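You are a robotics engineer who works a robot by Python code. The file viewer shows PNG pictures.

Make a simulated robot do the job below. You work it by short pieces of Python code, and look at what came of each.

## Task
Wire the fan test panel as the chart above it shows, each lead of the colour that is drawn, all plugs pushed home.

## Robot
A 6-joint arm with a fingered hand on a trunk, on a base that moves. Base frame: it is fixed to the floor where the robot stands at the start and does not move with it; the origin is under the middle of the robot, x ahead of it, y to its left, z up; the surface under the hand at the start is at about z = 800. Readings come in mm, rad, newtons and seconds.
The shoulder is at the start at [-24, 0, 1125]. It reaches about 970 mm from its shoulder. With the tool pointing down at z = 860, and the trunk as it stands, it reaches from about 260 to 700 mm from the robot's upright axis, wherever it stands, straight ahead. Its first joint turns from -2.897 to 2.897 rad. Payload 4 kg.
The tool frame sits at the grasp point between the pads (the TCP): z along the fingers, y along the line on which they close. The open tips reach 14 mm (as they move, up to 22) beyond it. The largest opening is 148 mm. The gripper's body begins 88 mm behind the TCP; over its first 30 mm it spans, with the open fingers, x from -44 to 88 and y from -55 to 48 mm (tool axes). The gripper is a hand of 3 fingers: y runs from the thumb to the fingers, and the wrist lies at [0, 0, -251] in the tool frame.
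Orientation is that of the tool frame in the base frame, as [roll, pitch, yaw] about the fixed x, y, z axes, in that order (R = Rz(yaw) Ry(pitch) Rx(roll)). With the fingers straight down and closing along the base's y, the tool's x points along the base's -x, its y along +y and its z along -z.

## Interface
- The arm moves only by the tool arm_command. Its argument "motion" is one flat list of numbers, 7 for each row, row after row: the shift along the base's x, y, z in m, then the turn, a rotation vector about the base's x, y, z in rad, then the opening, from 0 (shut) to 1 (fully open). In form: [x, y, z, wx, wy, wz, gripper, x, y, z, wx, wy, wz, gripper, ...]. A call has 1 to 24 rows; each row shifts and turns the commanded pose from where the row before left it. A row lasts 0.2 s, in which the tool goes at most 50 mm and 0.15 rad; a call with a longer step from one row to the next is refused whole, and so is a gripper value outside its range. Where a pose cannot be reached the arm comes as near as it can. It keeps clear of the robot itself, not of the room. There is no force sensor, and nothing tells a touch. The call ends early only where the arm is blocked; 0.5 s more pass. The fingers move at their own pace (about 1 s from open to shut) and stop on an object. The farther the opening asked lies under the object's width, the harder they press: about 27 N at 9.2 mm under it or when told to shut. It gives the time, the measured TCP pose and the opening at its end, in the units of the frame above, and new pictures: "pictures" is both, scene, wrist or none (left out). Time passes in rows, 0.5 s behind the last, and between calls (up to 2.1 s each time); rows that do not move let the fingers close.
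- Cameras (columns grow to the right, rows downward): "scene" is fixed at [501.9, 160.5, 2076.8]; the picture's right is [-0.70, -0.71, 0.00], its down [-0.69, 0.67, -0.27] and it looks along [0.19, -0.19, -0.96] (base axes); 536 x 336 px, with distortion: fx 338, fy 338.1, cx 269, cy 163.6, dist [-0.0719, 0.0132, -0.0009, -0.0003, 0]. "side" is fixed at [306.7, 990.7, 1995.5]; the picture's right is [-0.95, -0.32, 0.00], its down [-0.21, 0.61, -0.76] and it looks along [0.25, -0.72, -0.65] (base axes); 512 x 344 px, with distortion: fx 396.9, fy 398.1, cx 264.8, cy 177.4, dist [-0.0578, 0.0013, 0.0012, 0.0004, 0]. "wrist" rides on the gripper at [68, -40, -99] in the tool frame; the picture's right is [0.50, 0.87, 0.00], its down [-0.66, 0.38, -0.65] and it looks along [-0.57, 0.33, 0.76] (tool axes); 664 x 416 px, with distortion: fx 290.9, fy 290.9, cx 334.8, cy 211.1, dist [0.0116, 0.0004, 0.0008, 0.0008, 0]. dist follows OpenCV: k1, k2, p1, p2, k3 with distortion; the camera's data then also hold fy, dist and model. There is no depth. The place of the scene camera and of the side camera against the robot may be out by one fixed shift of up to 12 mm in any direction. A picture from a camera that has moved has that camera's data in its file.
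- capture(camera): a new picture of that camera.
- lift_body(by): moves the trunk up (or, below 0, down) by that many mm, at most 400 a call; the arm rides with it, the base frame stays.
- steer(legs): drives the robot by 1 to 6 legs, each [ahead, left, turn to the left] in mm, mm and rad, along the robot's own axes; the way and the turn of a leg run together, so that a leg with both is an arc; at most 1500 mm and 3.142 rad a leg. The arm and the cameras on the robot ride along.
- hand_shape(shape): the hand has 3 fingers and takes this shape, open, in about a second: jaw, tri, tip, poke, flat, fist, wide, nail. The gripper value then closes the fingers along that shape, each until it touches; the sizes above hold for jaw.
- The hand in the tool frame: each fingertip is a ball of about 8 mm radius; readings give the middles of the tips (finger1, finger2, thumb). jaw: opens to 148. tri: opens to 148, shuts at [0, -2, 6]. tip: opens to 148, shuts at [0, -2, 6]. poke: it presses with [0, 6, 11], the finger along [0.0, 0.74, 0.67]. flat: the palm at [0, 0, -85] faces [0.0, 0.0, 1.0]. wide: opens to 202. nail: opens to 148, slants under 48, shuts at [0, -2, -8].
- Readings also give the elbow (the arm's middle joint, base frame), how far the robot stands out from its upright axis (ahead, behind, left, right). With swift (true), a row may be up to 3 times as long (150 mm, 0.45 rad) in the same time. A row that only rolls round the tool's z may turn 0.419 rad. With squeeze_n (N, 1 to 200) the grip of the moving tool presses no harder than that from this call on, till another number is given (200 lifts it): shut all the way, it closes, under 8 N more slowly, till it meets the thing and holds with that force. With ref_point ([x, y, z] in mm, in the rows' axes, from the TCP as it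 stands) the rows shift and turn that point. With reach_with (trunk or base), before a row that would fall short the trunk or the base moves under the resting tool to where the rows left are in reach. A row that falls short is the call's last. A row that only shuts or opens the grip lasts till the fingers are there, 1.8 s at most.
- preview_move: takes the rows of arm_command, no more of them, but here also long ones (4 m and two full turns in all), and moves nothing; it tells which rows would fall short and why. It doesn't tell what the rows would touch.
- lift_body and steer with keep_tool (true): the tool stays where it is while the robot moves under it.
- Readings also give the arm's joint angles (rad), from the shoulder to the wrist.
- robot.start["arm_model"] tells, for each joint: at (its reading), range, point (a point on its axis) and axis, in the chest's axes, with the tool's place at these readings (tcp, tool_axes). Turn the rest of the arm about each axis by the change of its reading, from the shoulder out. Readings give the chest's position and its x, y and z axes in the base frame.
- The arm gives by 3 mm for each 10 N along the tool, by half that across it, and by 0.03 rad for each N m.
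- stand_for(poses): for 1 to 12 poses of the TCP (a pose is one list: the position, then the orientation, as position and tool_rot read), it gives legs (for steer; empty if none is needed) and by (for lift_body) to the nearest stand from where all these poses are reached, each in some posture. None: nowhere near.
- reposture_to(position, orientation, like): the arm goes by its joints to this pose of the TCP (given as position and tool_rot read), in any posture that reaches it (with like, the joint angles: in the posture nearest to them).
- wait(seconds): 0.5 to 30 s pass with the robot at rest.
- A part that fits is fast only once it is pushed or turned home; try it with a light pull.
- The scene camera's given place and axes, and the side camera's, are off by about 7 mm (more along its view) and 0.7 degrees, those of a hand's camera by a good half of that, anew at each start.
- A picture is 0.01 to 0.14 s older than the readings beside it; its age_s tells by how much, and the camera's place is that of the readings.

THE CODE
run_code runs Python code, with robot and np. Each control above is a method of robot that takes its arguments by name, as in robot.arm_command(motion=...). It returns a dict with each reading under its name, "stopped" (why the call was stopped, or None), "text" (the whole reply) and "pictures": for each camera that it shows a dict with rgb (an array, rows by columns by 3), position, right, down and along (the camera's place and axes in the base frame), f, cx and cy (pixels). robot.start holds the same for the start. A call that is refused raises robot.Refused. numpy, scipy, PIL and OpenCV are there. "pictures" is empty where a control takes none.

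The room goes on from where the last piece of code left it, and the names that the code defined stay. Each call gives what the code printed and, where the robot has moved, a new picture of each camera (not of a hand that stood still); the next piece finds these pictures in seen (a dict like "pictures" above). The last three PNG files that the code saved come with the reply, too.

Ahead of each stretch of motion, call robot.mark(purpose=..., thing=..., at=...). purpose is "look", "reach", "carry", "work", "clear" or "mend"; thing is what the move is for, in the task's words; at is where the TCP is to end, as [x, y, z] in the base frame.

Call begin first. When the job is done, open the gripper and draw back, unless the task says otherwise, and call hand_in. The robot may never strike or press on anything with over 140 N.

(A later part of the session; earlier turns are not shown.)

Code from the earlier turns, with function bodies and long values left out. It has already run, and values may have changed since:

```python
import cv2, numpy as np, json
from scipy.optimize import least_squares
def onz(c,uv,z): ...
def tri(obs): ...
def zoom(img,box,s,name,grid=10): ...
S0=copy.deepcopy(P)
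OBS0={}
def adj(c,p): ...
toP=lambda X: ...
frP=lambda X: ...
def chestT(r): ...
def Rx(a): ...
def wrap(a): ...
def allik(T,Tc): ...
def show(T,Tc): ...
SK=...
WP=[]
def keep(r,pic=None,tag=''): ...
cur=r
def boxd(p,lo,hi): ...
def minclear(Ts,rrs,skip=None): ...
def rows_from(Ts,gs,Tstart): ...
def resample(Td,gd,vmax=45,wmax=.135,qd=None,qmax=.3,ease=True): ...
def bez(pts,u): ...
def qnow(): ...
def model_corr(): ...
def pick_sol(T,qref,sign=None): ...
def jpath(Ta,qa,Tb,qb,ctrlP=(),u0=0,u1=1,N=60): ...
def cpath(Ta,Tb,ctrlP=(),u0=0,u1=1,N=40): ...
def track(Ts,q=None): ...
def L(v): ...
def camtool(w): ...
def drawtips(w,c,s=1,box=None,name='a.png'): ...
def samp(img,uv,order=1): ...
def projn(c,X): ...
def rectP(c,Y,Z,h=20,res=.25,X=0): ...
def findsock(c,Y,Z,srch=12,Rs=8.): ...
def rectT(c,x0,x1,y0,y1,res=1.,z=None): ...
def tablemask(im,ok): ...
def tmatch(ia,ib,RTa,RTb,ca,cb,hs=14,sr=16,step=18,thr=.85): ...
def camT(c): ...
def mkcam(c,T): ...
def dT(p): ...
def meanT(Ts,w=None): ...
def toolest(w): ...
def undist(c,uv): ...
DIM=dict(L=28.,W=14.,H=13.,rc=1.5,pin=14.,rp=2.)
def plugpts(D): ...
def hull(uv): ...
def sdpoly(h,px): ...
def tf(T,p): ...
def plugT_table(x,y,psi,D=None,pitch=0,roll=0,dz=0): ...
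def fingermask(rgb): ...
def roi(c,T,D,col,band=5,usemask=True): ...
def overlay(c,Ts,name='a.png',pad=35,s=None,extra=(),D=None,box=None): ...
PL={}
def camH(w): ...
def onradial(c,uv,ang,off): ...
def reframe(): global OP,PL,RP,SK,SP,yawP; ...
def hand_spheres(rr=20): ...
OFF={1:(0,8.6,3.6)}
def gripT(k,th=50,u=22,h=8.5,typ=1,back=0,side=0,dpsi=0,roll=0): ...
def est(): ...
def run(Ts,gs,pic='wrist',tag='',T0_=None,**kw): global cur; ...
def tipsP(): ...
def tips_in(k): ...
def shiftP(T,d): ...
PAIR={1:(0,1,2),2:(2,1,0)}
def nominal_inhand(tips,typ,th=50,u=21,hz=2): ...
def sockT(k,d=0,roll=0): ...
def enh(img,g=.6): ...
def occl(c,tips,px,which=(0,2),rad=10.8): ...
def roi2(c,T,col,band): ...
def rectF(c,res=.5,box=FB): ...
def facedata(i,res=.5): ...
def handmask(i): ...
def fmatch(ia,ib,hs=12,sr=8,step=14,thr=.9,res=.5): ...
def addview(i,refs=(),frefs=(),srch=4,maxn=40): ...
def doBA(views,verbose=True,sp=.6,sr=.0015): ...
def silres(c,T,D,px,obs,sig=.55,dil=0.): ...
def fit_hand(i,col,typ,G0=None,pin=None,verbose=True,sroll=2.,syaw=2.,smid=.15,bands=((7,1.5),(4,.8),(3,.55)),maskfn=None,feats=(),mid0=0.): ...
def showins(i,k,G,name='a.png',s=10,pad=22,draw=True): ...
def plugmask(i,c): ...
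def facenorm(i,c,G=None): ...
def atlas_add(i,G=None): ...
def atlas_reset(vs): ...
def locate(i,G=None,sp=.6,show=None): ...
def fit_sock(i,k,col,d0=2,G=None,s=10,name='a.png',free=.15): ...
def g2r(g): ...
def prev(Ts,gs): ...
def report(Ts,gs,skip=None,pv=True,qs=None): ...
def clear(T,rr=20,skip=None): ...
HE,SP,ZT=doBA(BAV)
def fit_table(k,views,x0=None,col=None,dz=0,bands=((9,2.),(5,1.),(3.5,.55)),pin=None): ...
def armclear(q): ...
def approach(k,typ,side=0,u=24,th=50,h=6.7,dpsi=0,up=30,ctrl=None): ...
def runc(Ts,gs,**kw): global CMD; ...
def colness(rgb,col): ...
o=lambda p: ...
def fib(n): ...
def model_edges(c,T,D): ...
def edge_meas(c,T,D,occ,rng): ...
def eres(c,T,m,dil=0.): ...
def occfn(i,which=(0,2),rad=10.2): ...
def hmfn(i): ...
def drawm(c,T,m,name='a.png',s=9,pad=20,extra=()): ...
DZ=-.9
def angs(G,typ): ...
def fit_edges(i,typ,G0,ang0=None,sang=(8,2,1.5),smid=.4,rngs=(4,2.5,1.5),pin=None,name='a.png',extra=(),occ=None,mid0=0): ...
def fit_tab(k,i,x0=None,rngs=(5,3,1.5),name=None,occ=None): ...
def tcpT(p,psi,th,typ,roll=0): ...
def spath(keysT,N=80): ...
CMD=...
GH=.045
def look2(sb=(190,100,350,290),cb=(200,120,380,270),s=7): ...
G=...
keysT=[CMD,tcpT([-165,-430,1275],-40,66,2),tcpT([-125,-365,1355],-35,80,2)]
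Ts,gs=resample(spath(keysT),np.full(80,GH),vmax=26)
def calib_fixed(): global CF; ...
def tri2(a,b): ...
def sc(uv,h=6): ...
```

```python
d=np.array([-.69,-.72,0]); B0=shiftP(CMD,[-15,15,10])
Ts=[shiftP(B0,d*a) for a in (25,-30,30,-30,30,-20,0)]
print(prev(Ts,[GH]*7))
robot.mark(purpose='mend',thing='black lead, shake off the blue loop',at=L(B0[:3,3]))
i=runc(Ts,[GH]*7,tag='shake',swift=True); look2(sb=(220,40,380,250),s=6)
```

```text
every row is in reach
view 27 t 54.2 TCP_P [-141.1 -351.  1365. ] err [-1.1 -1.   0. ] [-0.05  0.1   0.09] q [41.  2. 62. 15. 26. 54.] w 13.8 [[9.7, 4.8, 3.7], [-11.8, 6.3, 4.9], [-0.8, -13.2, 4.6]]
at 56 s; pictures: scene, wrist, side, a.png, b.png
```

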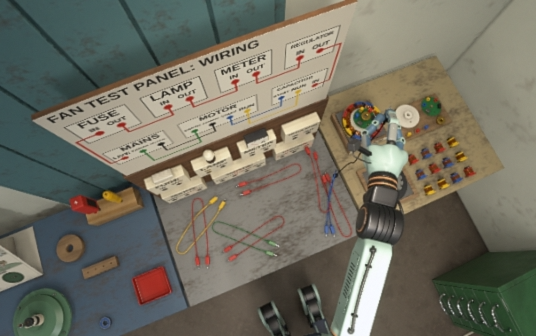

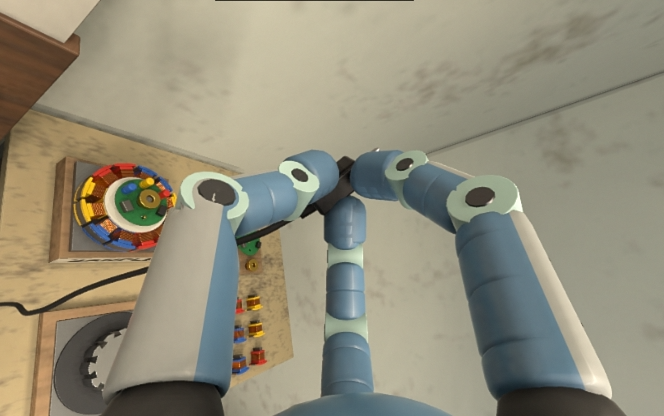

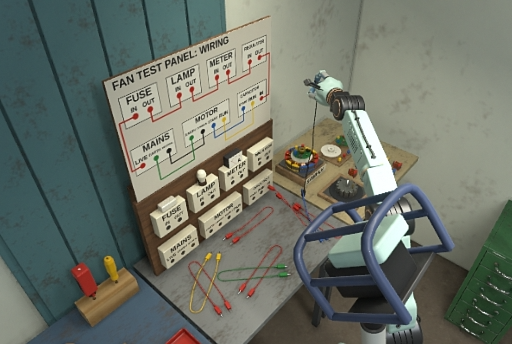

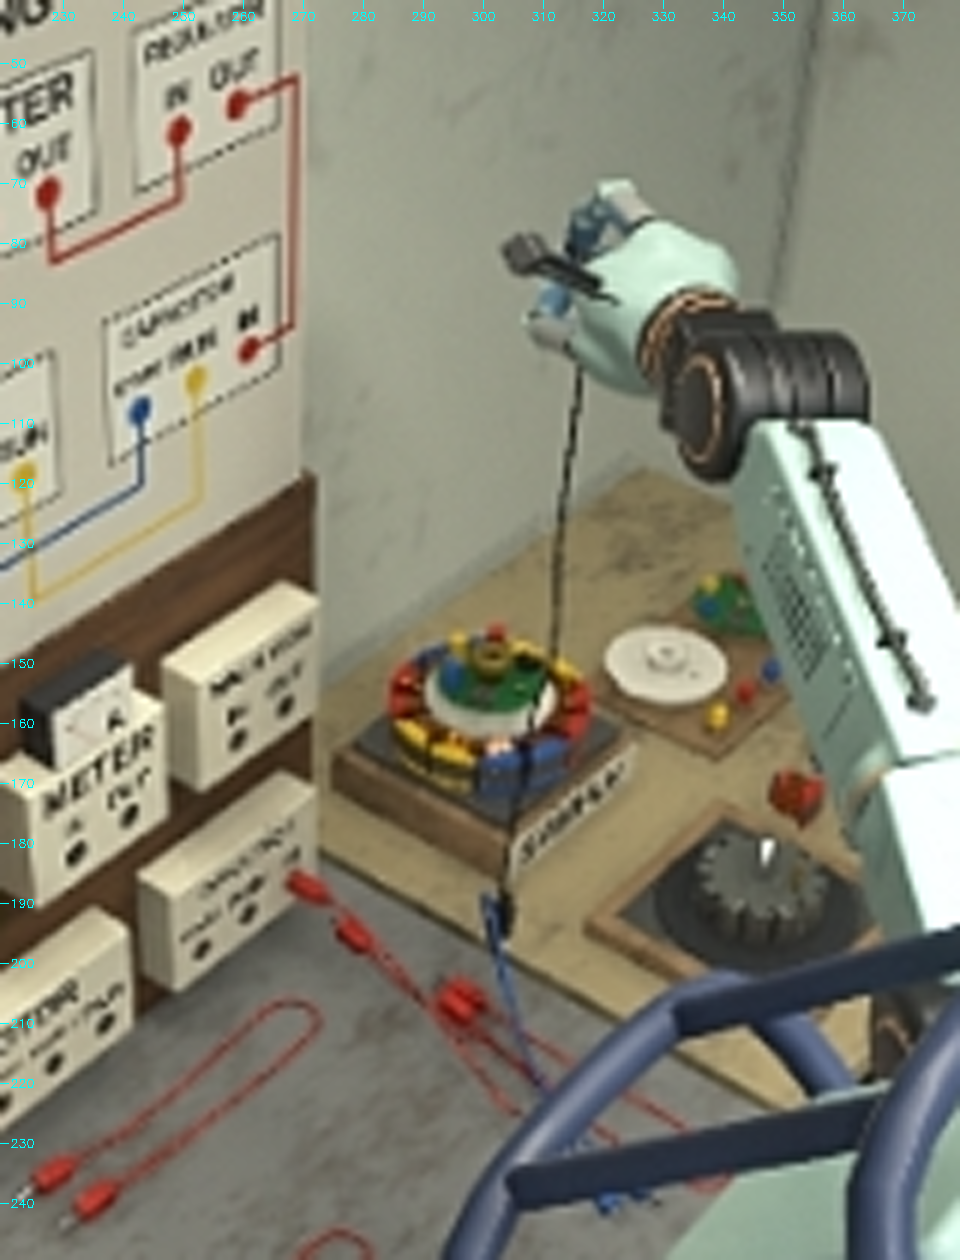

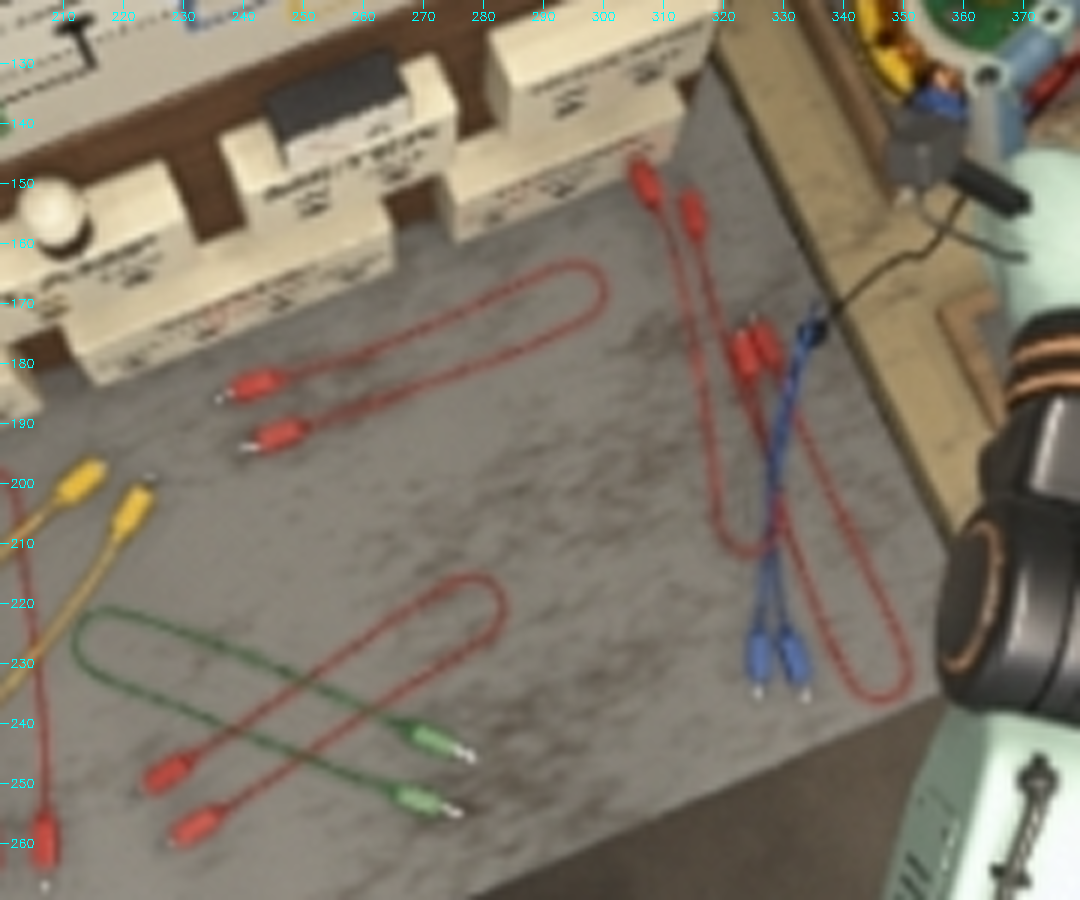

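```python
keysT=[CMD,tcpT([-215,-262,1455],-33,85,2)]
Ts,gs=resample(spath(keysT),np.full(80,GH),vmax=24)
if report(Ts,gs):
    robot.mark(purpose='mend',thing='black lead, shed the blue loop',at=L(Ts[-1][:3,3]))
    i=runc(Ts,gs,tag='over base'); look2(sb=(220,40,380,250),s=6)
```

```text
8 rows; q end [ 40. -12.  66.  14.  30.  56.] max step [0. 2. 1. 1. 1. 1.] margin [123.  72.  61. 150.  85. 116.]
clear {}
every row is in reach
view 28 t 57.6 TCP_P [-213.1 -262.6 1454.7] err [ 1.9 -0.6 -0.3] [0.   0.06 0.03] q [ 40. -12.  66.  14.  30.  56.] w 13.8 [[9.7, 4.8, 3.7], [-11.8, 6.3, 4.9], [-0.8, -13.2, 4.6]]
at 59 s; pictures: scene, wrist, side, a.png, b.png
```

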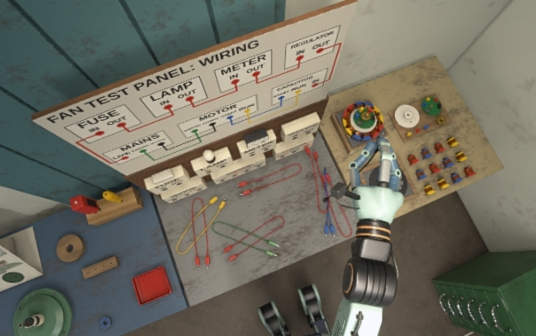

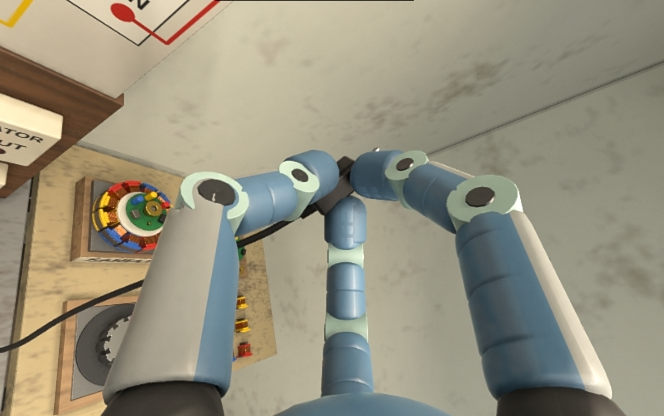

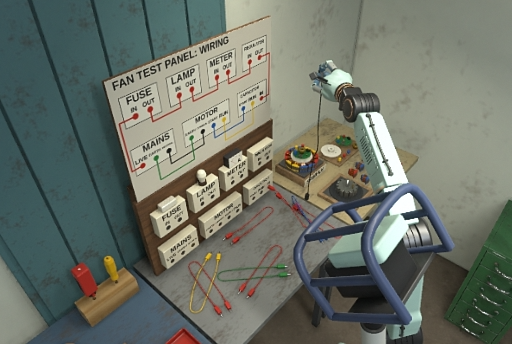

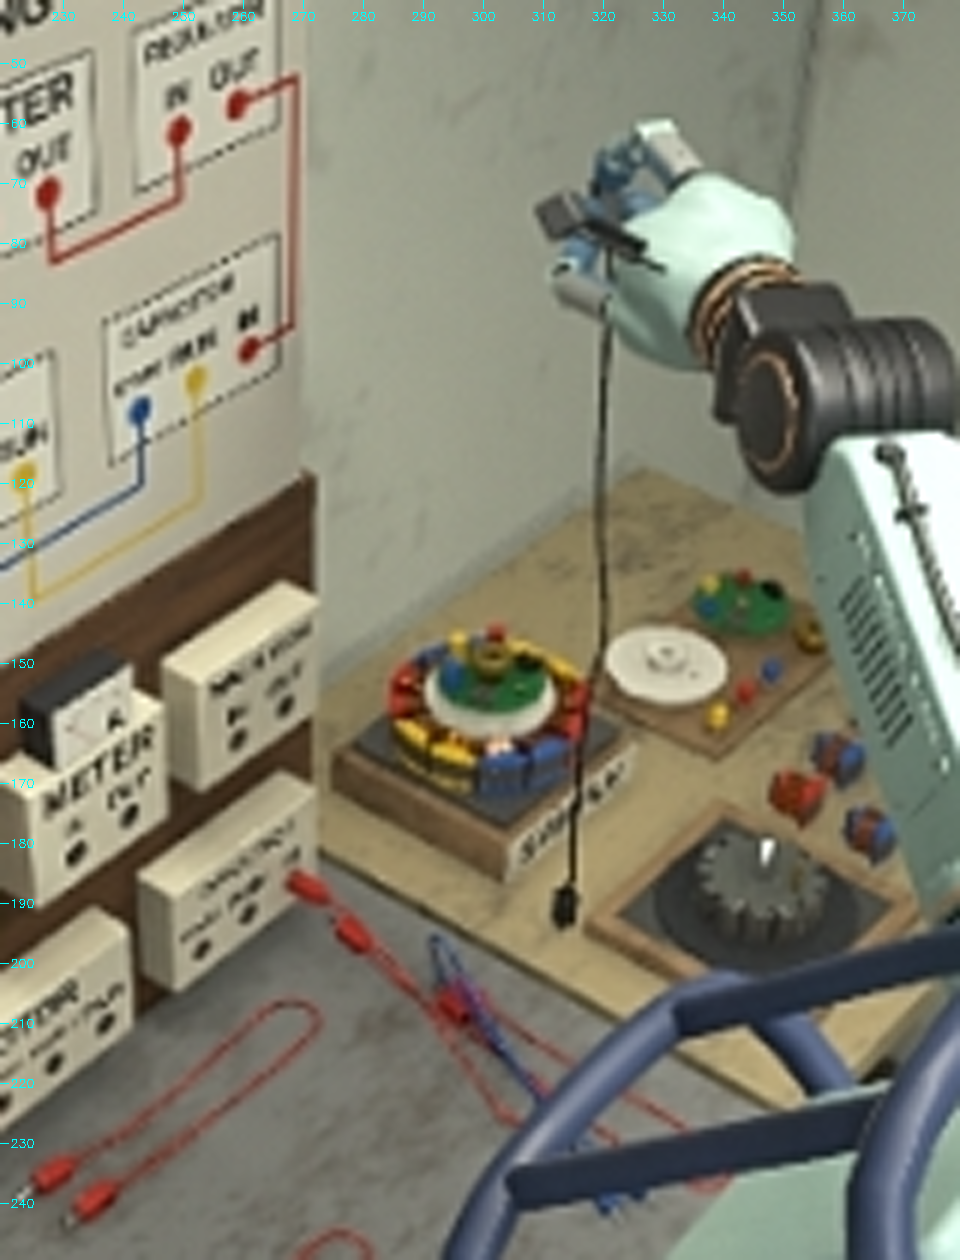

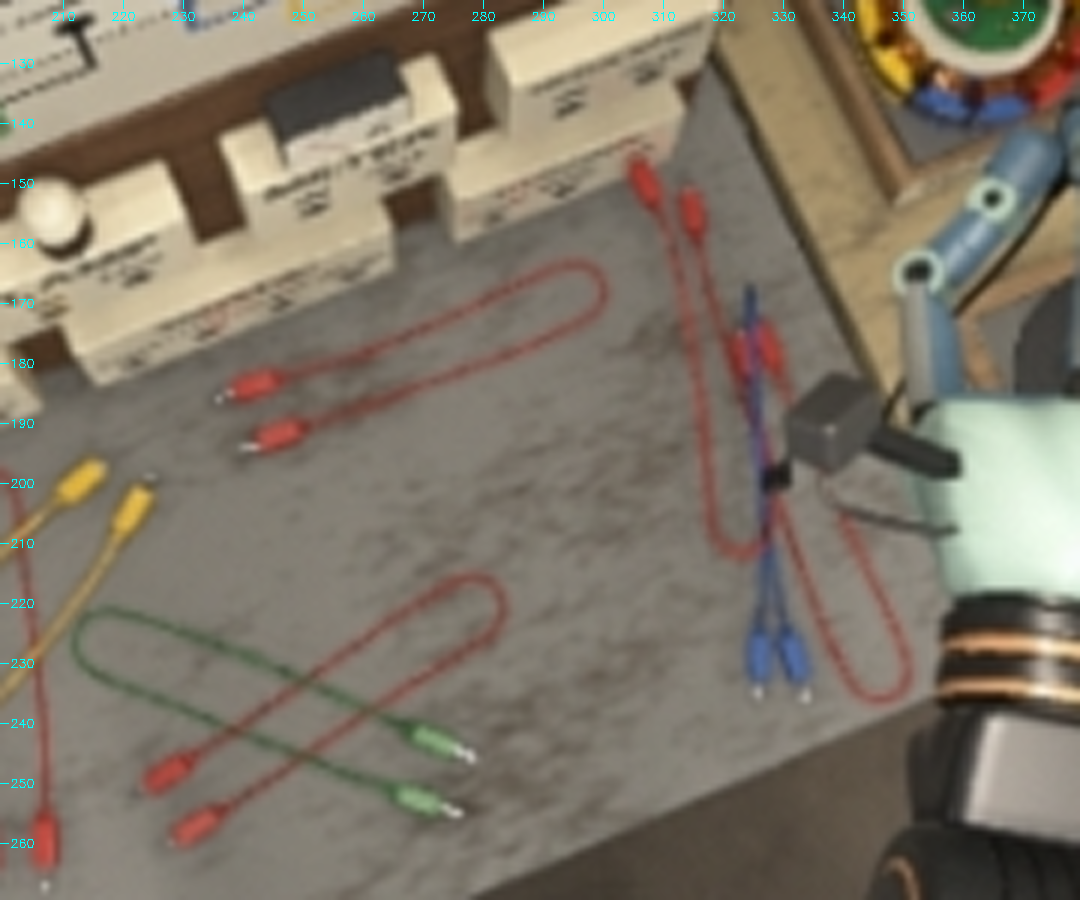

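```python
import inspect
PL['Ya']=np.array([-38.9,120.5,-74.6]); PL['Yb']=np.array([-63,99,-48.])
import cv2
from PIL import Image
ps={c:robot.capture(camera=c)['pictures'][c] for c in ['scene','side','wrist']}
for c,s in [('scene',3),('side',3),('wrist',2)]:
    im=ps[c]['rgb']; Image.fromarray(cv2.resize(im,None,fx=s,fy=s,interpolation=cv2.INTER_CUBIC)).save(c+'.png')
print(G, angs(G,2))
print(qnow())
```

```text
[[ 0.74759899  0.46172563  0.47739417  5.99742608]
 [ 0.43067195 -0.88421997  0.180767    4.51164602]
 [ 0.50558622  0.07045905 -0.85989424 18.77539054]
 [ 0.          0.          0.          1.        ]] [30.36638215  4.71205926 -0.04752385]
[ 0.702 -0.202  0.     1.155  0.243  0.527  0.972]
at 61 s; pictures: scene.png, side.png, wrist.png
```

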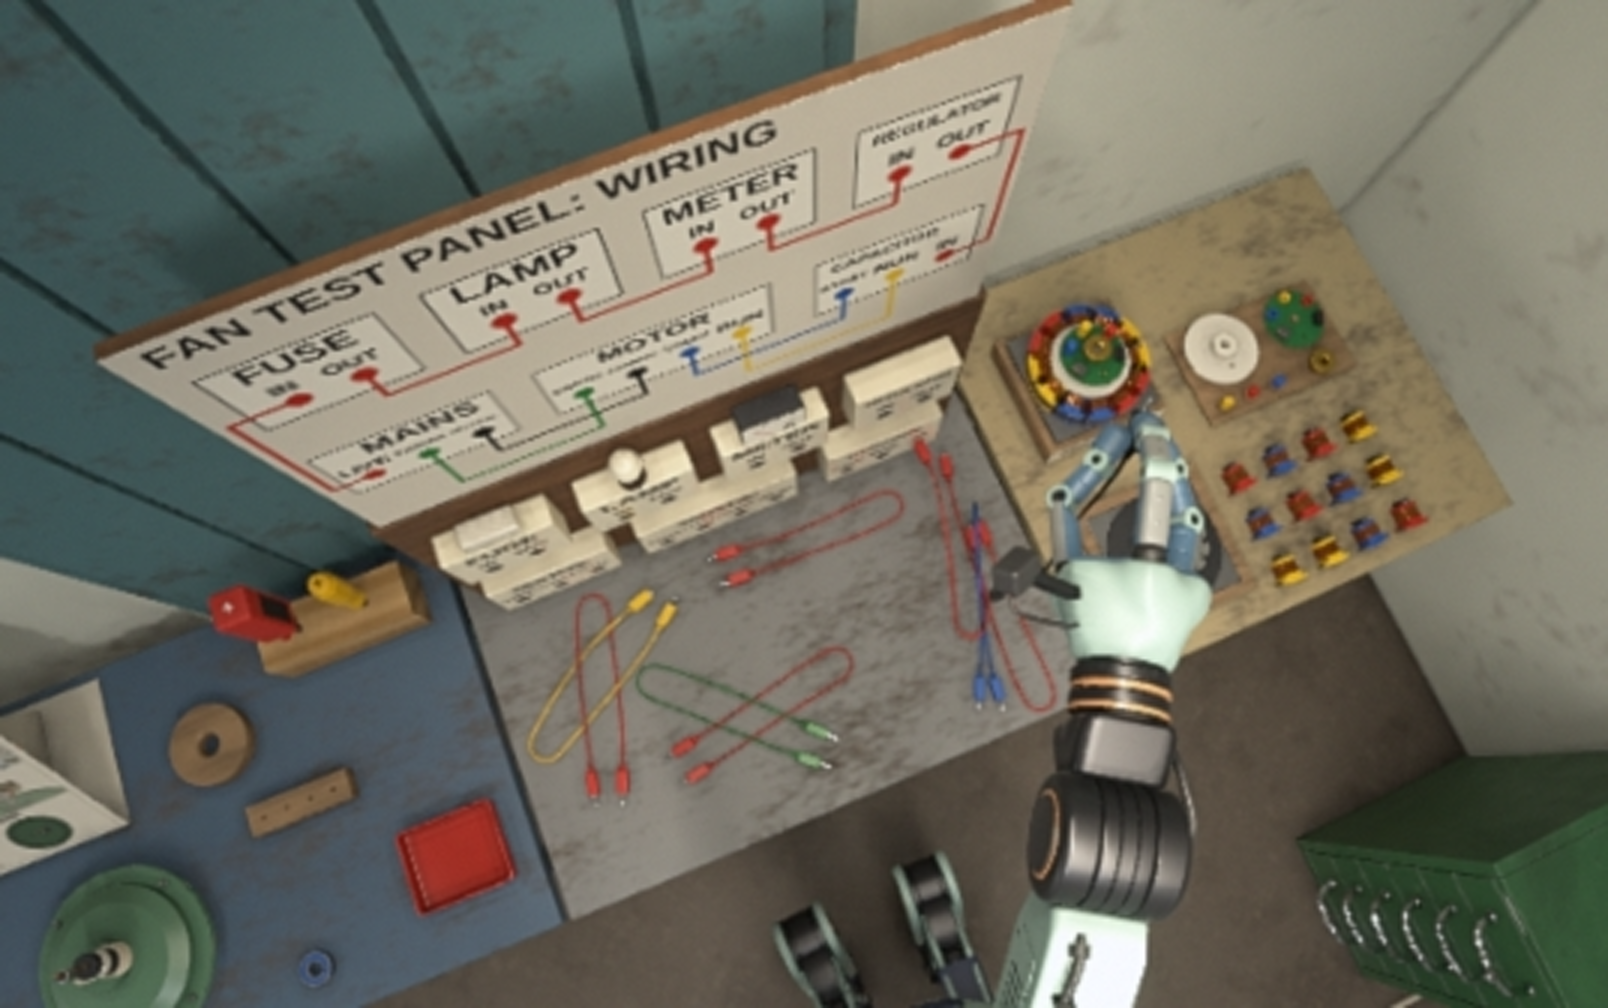

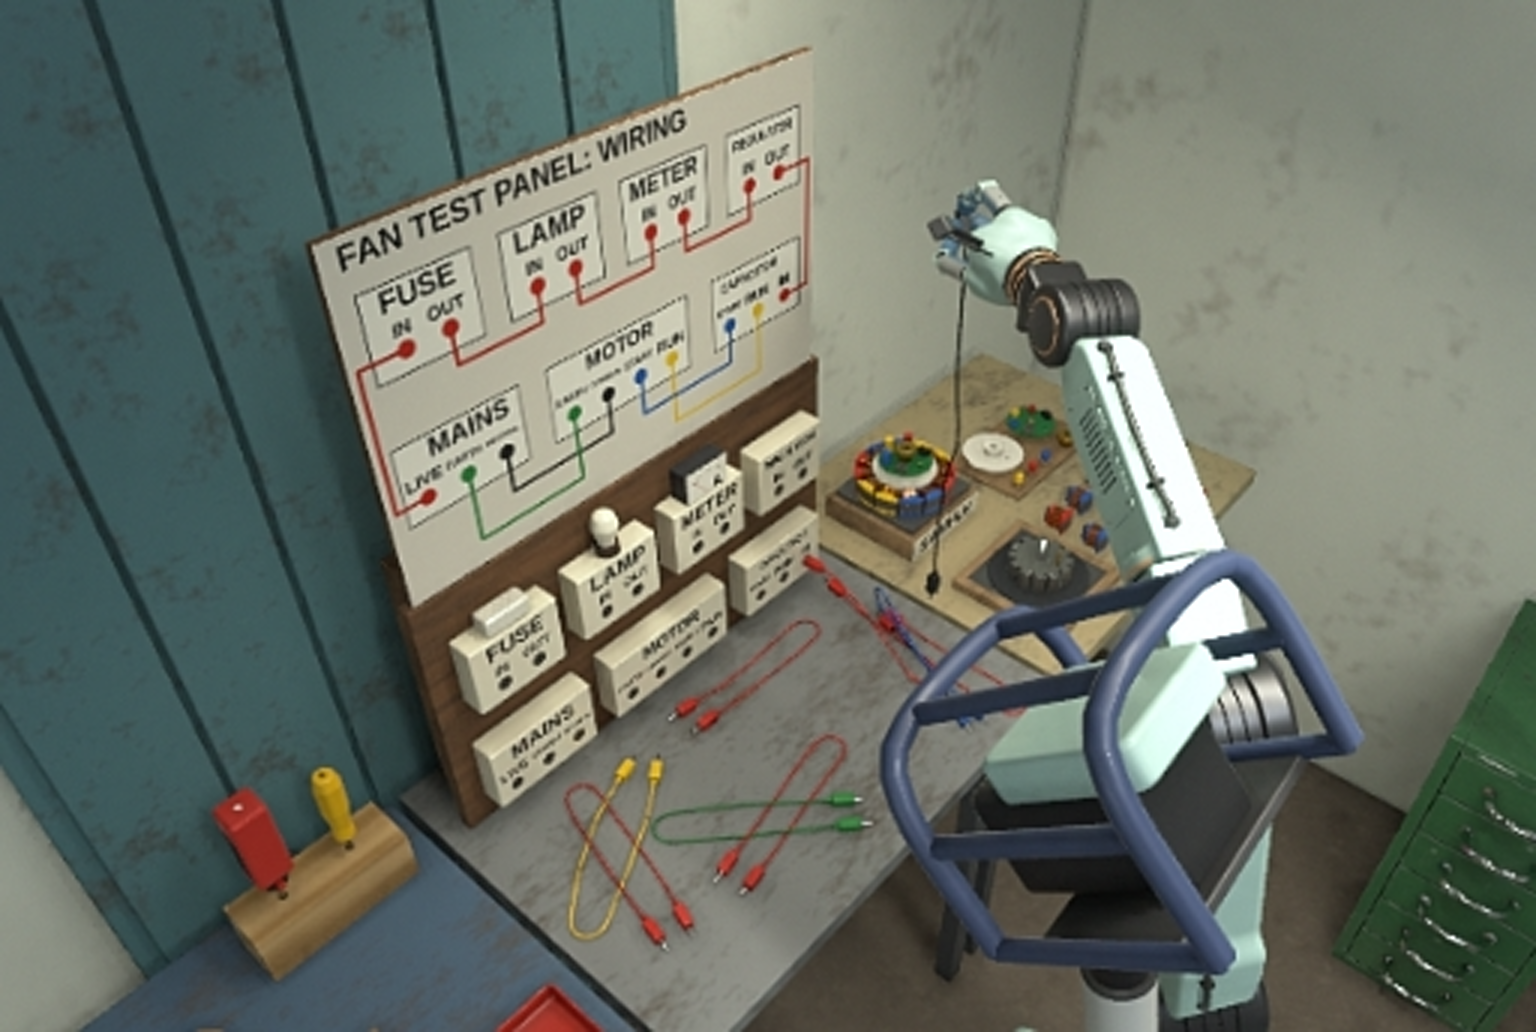

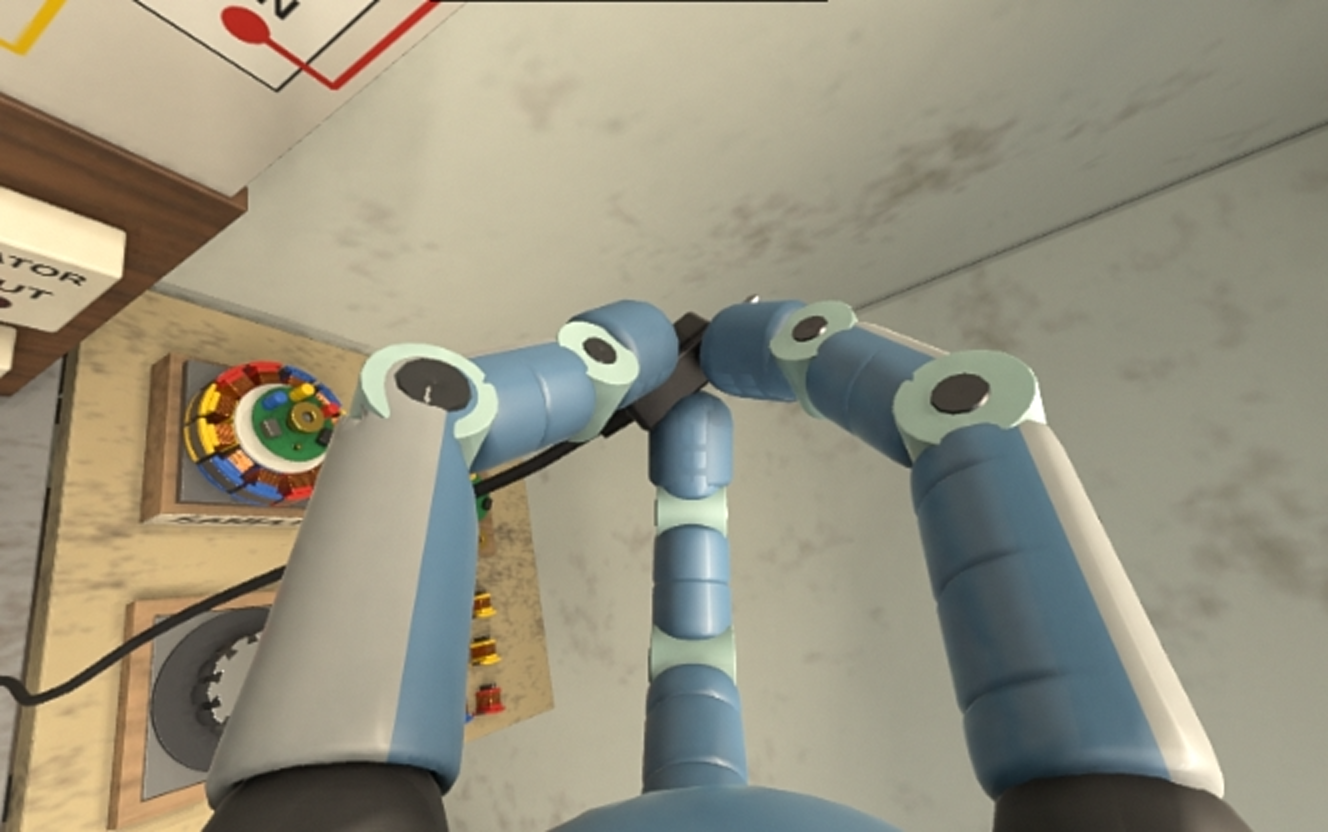

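```python
def topview(name='a.png',s=2,cam='scene',box=(-390,50,-380,380),n=1):
    im=np.mean([robot.capture(camera=cam)['pictures'][cam]['rgb'].astype(float) for _ in range(n)],0).astype(np.uint8)
    c=dict(CF[cam],rgb=im); x0,x1,y0,y1=box
    r,ok=rectT(c,x0,x1,y0,y1,res=1/s,z=ZT+4); r=np.ascontiguousarray(r.astype(np.uint8))
    for x in range(int(np.ceil(x0/50))*50,x1,50):
        v=int((x1-x)*s); cv2.line(r,(0,v),(12,v),(0,255,255),1); cv2.putText(r,str(x),(14,v+4),0,.45,(0,255,255),1)
        for y in range(int(np.ceil(y0/50))*50,y1,50):
            u=int((y1-y)*s); cv2.circle(r,(u,v),1,(0,255,255),-1)
    for y in range(int(np.ceil(y0/50))*50,y1,50):
        u=int((y1-y)*s); cv2.putText(r,str(y),(u-12,14),0,.45,(0,255,255),1)
    Image.fromarray(r).save(name)
topview(n=1)
i=keep(cur,tag='Kb high'); print(i)
```

```text
29
at 61 s; pictures: a.png
```

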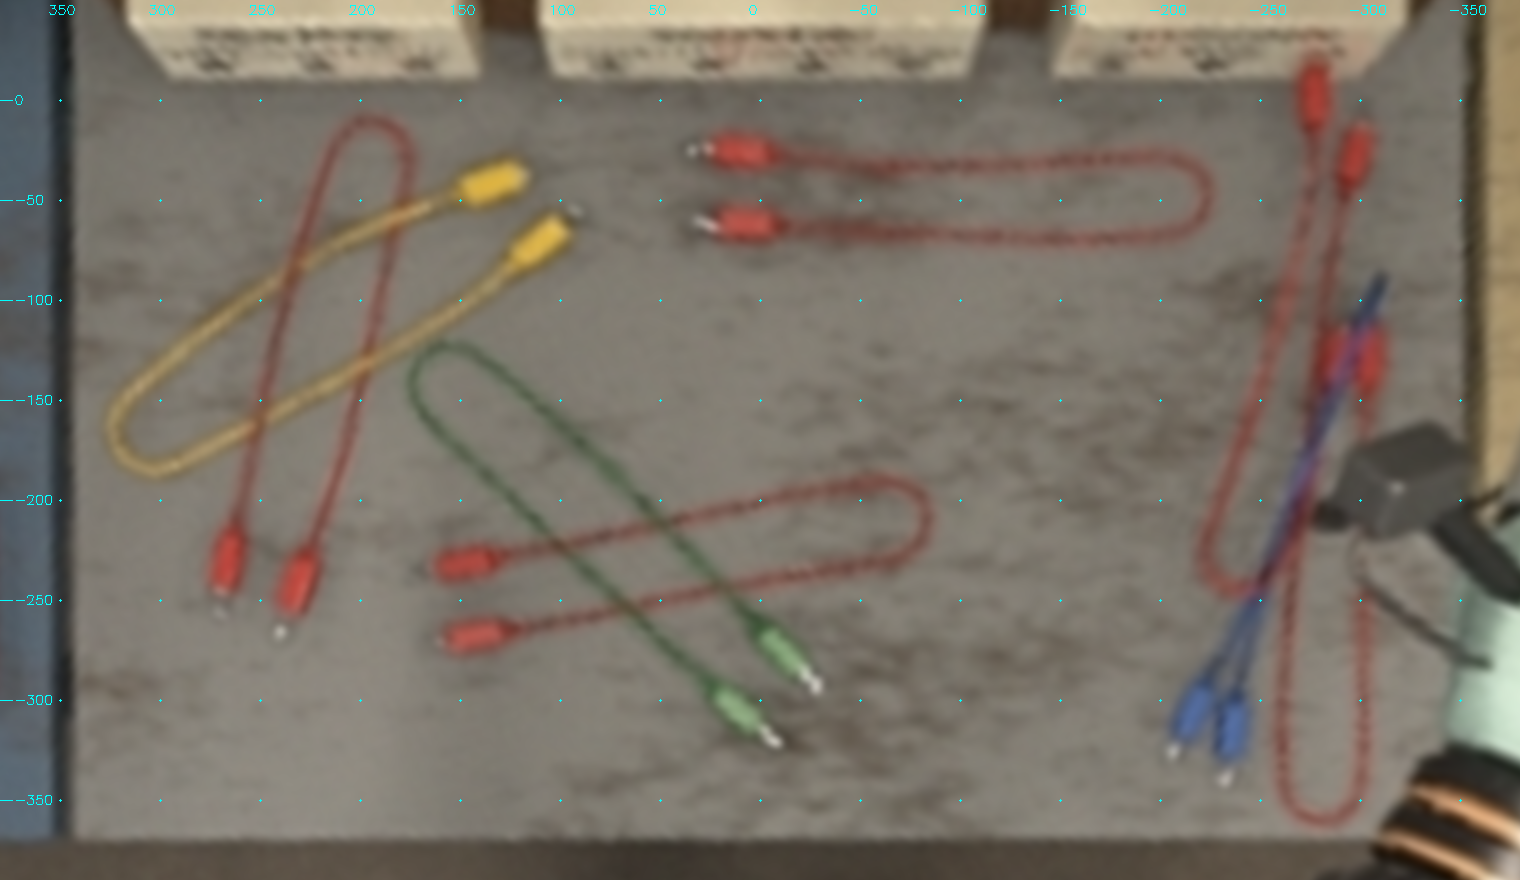

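```python
G1=fit_edges(29,2,G,name='a.png')
zoom(enh(WP[29]['cam']['rgb'],.7),(290,130,400,230),9,'b.png')
for d in (17,8,6,4,0):
    T=sockT('mC',d)@np.linalg.inv(G1); print(d,np.round(toP(T[:3,3]),1),clear(T,14),show(T,chestT(cur)))
print(DIM,OFF,PAIR)
```

```text
in hand: lean,roll,yaw [26.5  6.5 -1.5] tips in plug [[-2.2, -0.4, 15.8], [-17.9, -11.0, 5.4], [-17.7, 11.3, 8.1]] pin tip [15.68  9.37 25.03] n 30 rms 0.76
overlay origin [274 126] scale 9
17 [-30.5  23.3 882.4] {'table': (66.1, 10), 'low': (-3.5, 3), 'up': (20.1, 34), 'board': (29.5, 4), 'right': (368.8, 14), 'cI': (228.4, 14)} ok [ 2 23 77 10 41 56] | XX [   2   23   77 -170  -41 -124]
8 [-21.5  23.3 882.4] {'table': (66.1, 10), 'low': (-12.5, 3), 'up': (11.1, 34), 'board': (20.5, 4), 'right': (368.8, 14), 'cI': (227.3, 14)} ok [ 2 24 75  9 42 56] | XX [   2   24   75 -171  -42 -124]
6 [-19.5  23.3 882.4] {'table': (66.1, 10), 'low': (-14.5, 3), 'up': (9.1, 34), 'board': (18.5, 4), 'right': (368.8, 14), 'cI': (227.1, 14)} ok [ 2 25 74  9 42 56] | XX [   2   25   74 -171  -42 -124]
4 [-17.5  23.3 882.4] {'table': (66.1, 10), 'low': (-16.5, 3), 'up': (7.1, 34), 'board': (16.5, 4), 'right': (368.8, 14), 'cI': (227.0, 14)} ok [ 2 25 74  9 42 56] | XX [   2   25   74 -171  -42 -124]
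0 [-13.5  23.3 882.4] {'table': (66.1, 10), 'low': (-20.5, 3), 'up': (3.1, 34), 'board': (12.5, 4), 'right': (368.8, 14), 'cI': (226.7, 14)} ok [ 2 26 72  9 43 56] | XX [   2   26   72 -171  -43 -124]
{'L': 27.5, 'W': 12.64, 'H': 12.64, 'rc': 1.5, 'pin': 14.0, 'rp': 1.85, 'Lr': 8.3, 'r2': 2.66, 'r1': 4.0} {1: (0, 11.5, 6.4), 2: (0, 11.5, 6.4)} {1: (0, 1, 2), 2: (1, 2, 0)}
at 61 s; pictures: a.png, b.png
```

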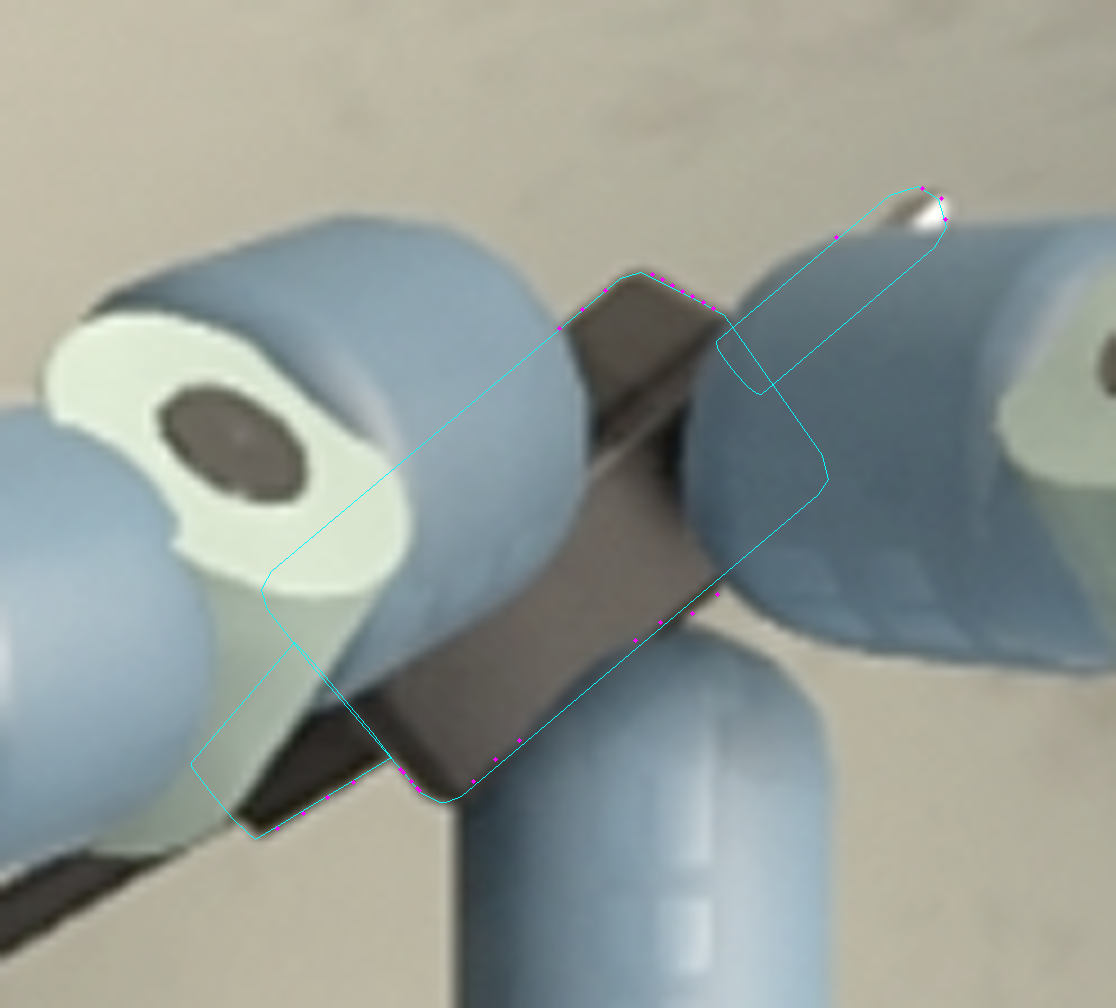

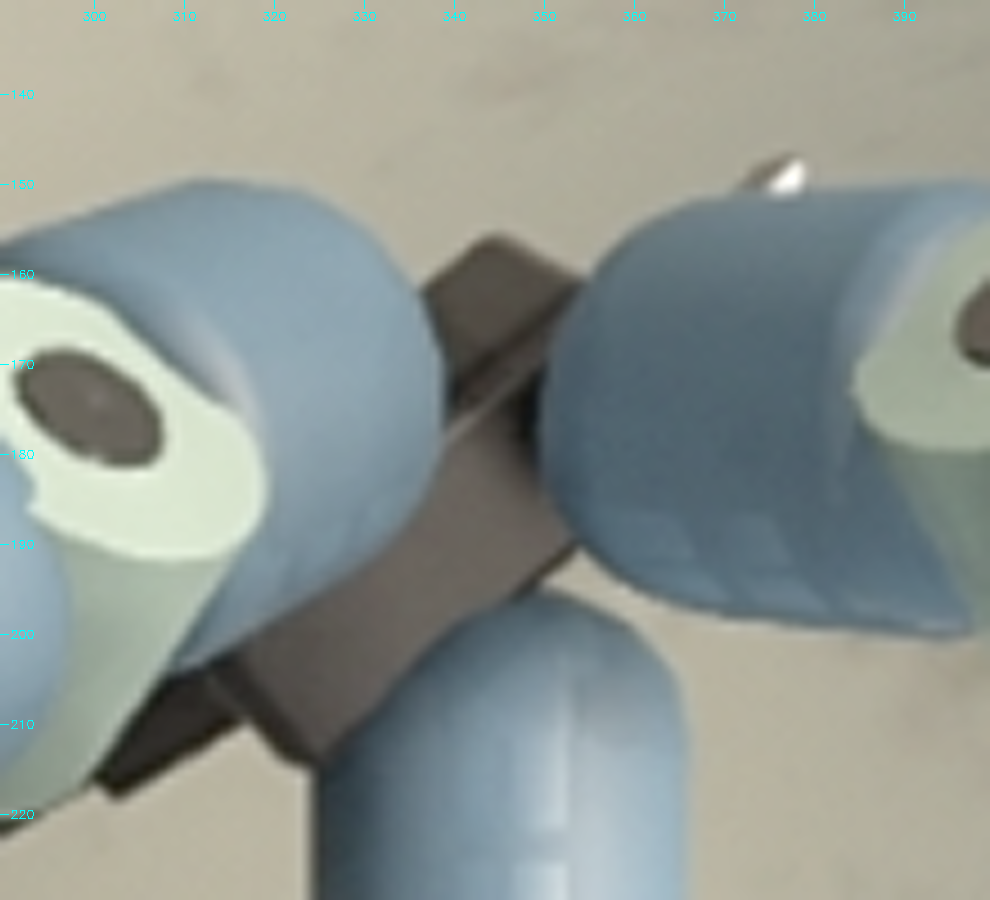

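```python
G=G1
K1=tcpT([-80,-68,1322],20,85,2); K2=tcpT([-165,-100,1200],20,72,2)
Td=cpath(CMD,K1,[[-130,-130,1440]],N=60)
# smooth start, slow arrival (little swing)
u=np.linspace(0,1,13)[1:]; s=(u-np.sin(2*np.pi*u)/(2*np.pi)*.8)
Ts=[Td[int(round(x*59))] for x in s]
T2,_=resample(cpath(K1,K2,[[-100,-75,1285]]),np.zeros(40),vmax=28)
Ts+=T2; gs=np.full(len(Ts),GH)
if report(Ts,gs):
    robot.mark(purpose='mend',thing='black lead: lay its free end on the table, to grip the plug anew',at=Ts[-1][:3,3].tolist())
    runc(Ts,gs,tag='Ka laid'); look2(sb=(200,110,350,280),cb=(220,120,380,270))
```

```text
19 rows; q end [ 39. -10.  99.  83.  58. -30.] max step [ 2.  2.  4. 14.  4. 14.] margin [124.  72.  48.  77.  57. 117.]
clear {}
every row is in reach
view 30 t 65.0 TCP_P [-164.4  -99.5 1198.3] err [ 0.6  0.5 -1.7] [ 0.23 -0.27 -0.18] q [ 39. -10. 100.  83.  58. -30.] w 13.8 [[8.2, 5.0, 3.9], [-11.4, 6.8, 4.8], [-0.8, -13.2, 4.6]]
at 65 s; pictures: scene, wrist, side, a.png, b.png
```

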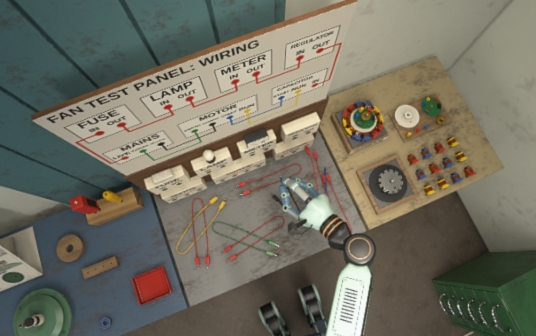

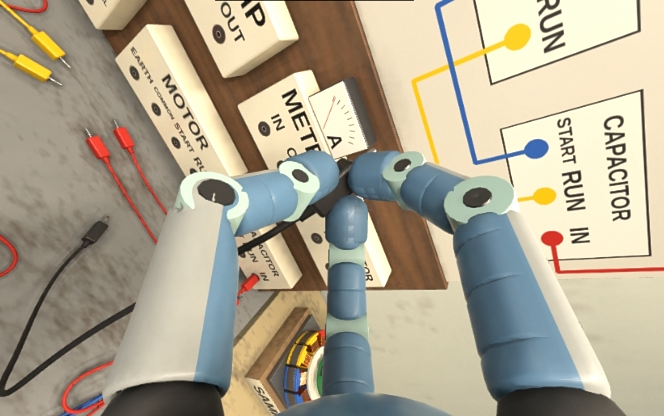

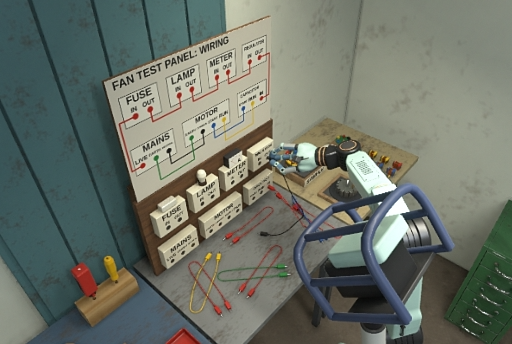

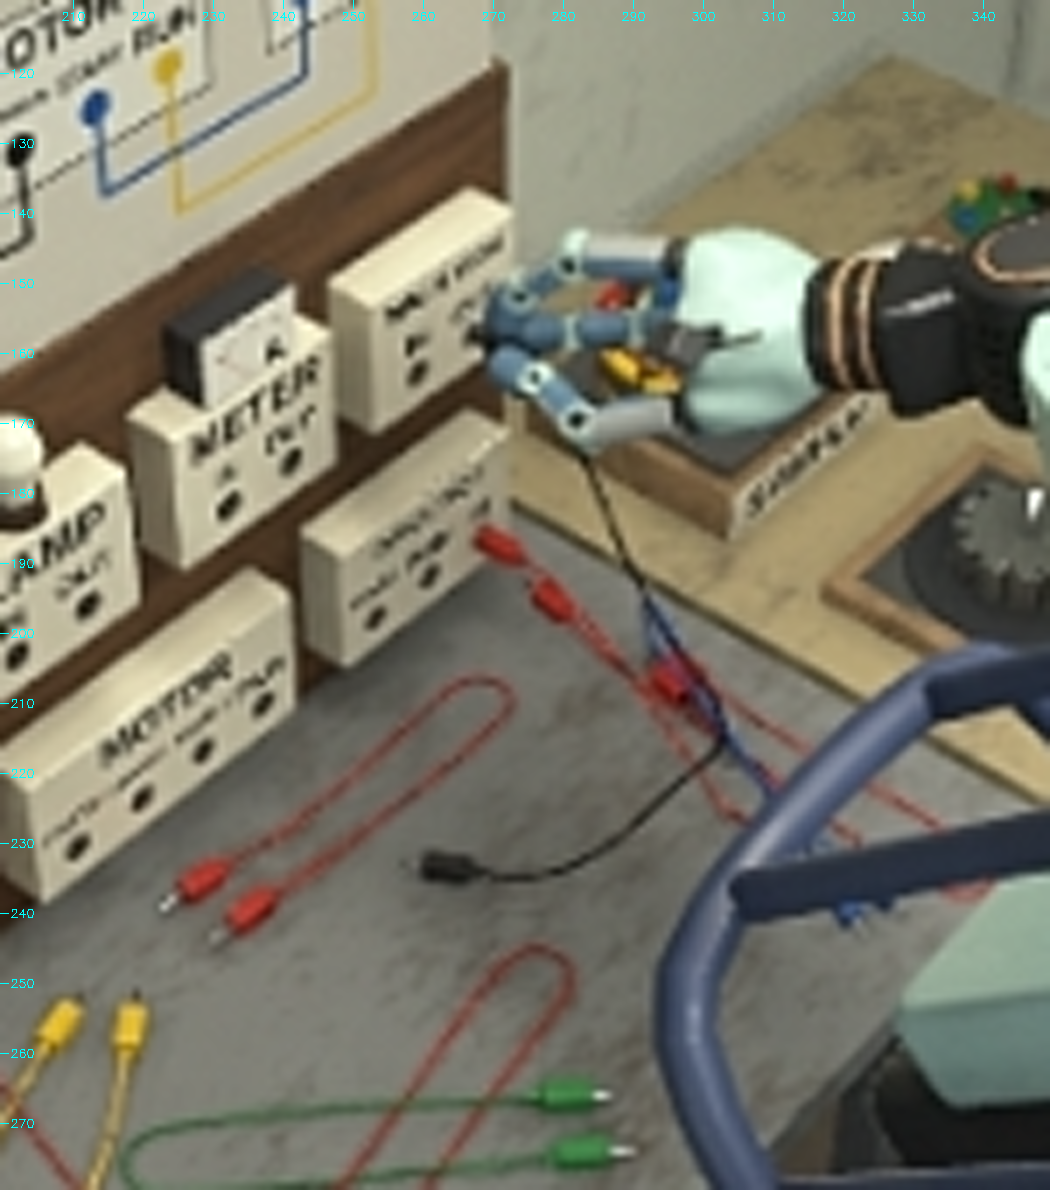

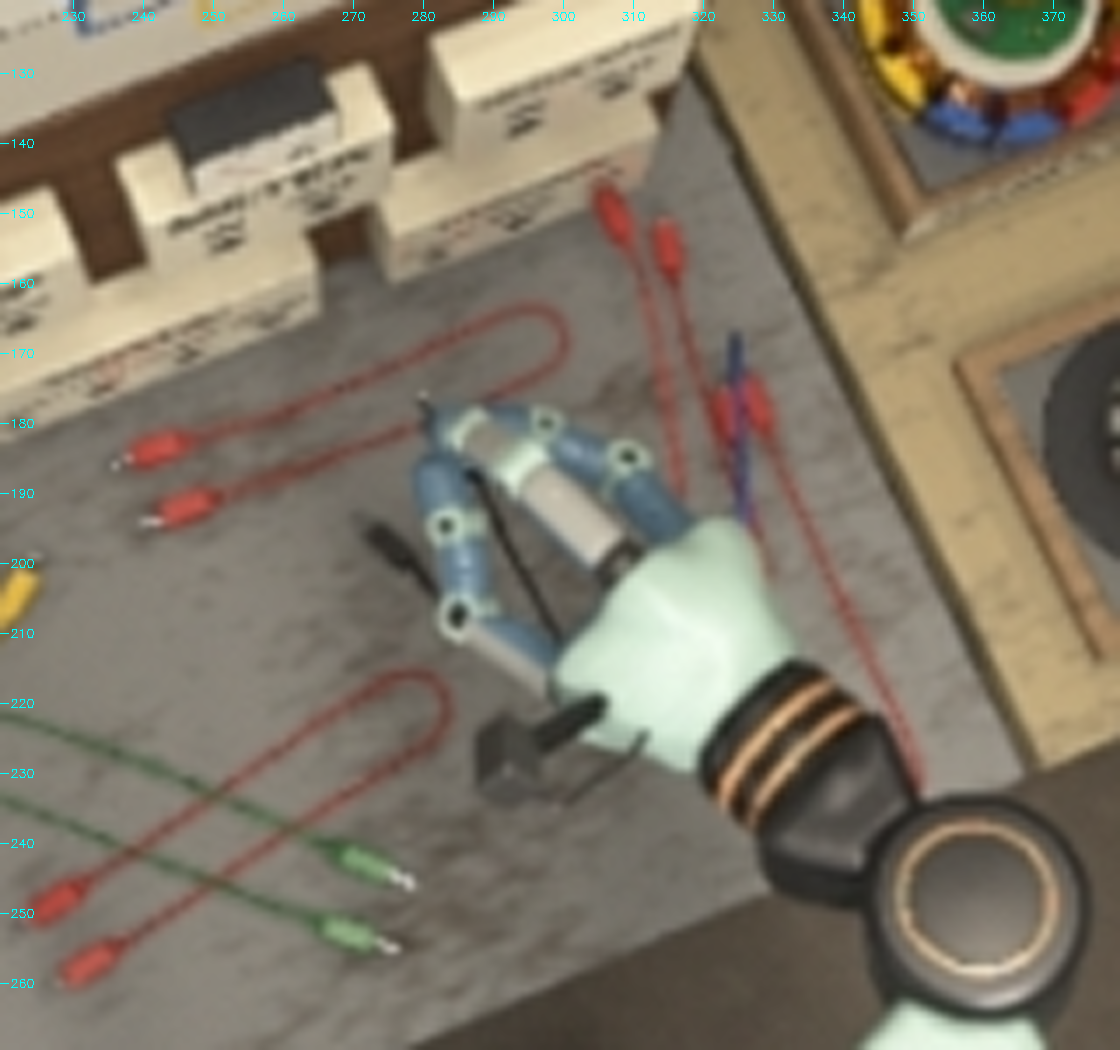

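```python
PL['Ka']=np.array([*sc((273,196))[:2],22.]); print(PL['Ka'])
PL['Kb']=np.array([-112,18,28.])
Tset=plugT_table(*PL['Kb'],dz=DZ)@np.linalg.inv(G)
keys=[CMD,tcpT([-215,-80,1050],24,50,2),tcpT([-180,-20,890],28,31,2),shiftP(Tset,[0,0,10])]
Ts,_=resample(spath(keys),np.zeros(80),vmax=40)
Ts+=[shiftP(Tset,[0,0,3]),Tset]; gs=[GH]*len(Ts)
Tg=gripT('Kb',th=47,u=22.5,h=13,typ=2)
mid=cpath(Tset,Tg,N=4)
Ts+=[Tset]+mid[1:]; gs+=[.2,.21,.21,.21]
print([clear(T,rr)['table'] for T,rr in ((Tset,14),(Tset,22),(Tg,22))])
if report(Ts,gs):
    robot.mark(purpose='mend',thing='black lead: set the plug down and grip it anew',at=Ts[-1][:3,3].tolist())
    i=runc(Ts,gs,tag='Kb regrip'); locate(i); fit_tab('Kb',i,name='a.png'); print(tips_in('Kb')); topview('b.png')
```

```text
[-115.7  -82.1   22. ]
[(3.6, 10), (0.9, 10), (6.9, 10)]
18 rows; q end [ 13.  13. 115.  93.  31. -62.] max step [ 5.  6.  7. 22.  6. 23.] margin [125.  72.  32.  71.  56. 110.]
clear {'table': (2.3, 10, 14)}
every row is in reach
view 31 t 69.8 TCP_P [-126.7    8.9  825.2] err [ 2.4 -0.  -0.9] [-0.17  0.22 -0.14] q [ 13.  14. 115.  92.  30. -61.] w 32.4 [[20.1, 12.0, 6.1], [-19.9, 11.7, 5.9], [0.1, -24.2, 5.3]]
locate: nudge [-0.27  0.96  0.14] pts 1842 rms 0.104
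Kb [-111.9   17.9   28.6] n 19 rms 0.60
overlay origin [255 109] scale 7
[[  3.4  -0.5  37.9]
 [-20.8 -19.9  12.7]
 [-21.2  21.2  12.7]]
at 70 s; pictures: scene, wrist, side, a.png, b.png
```

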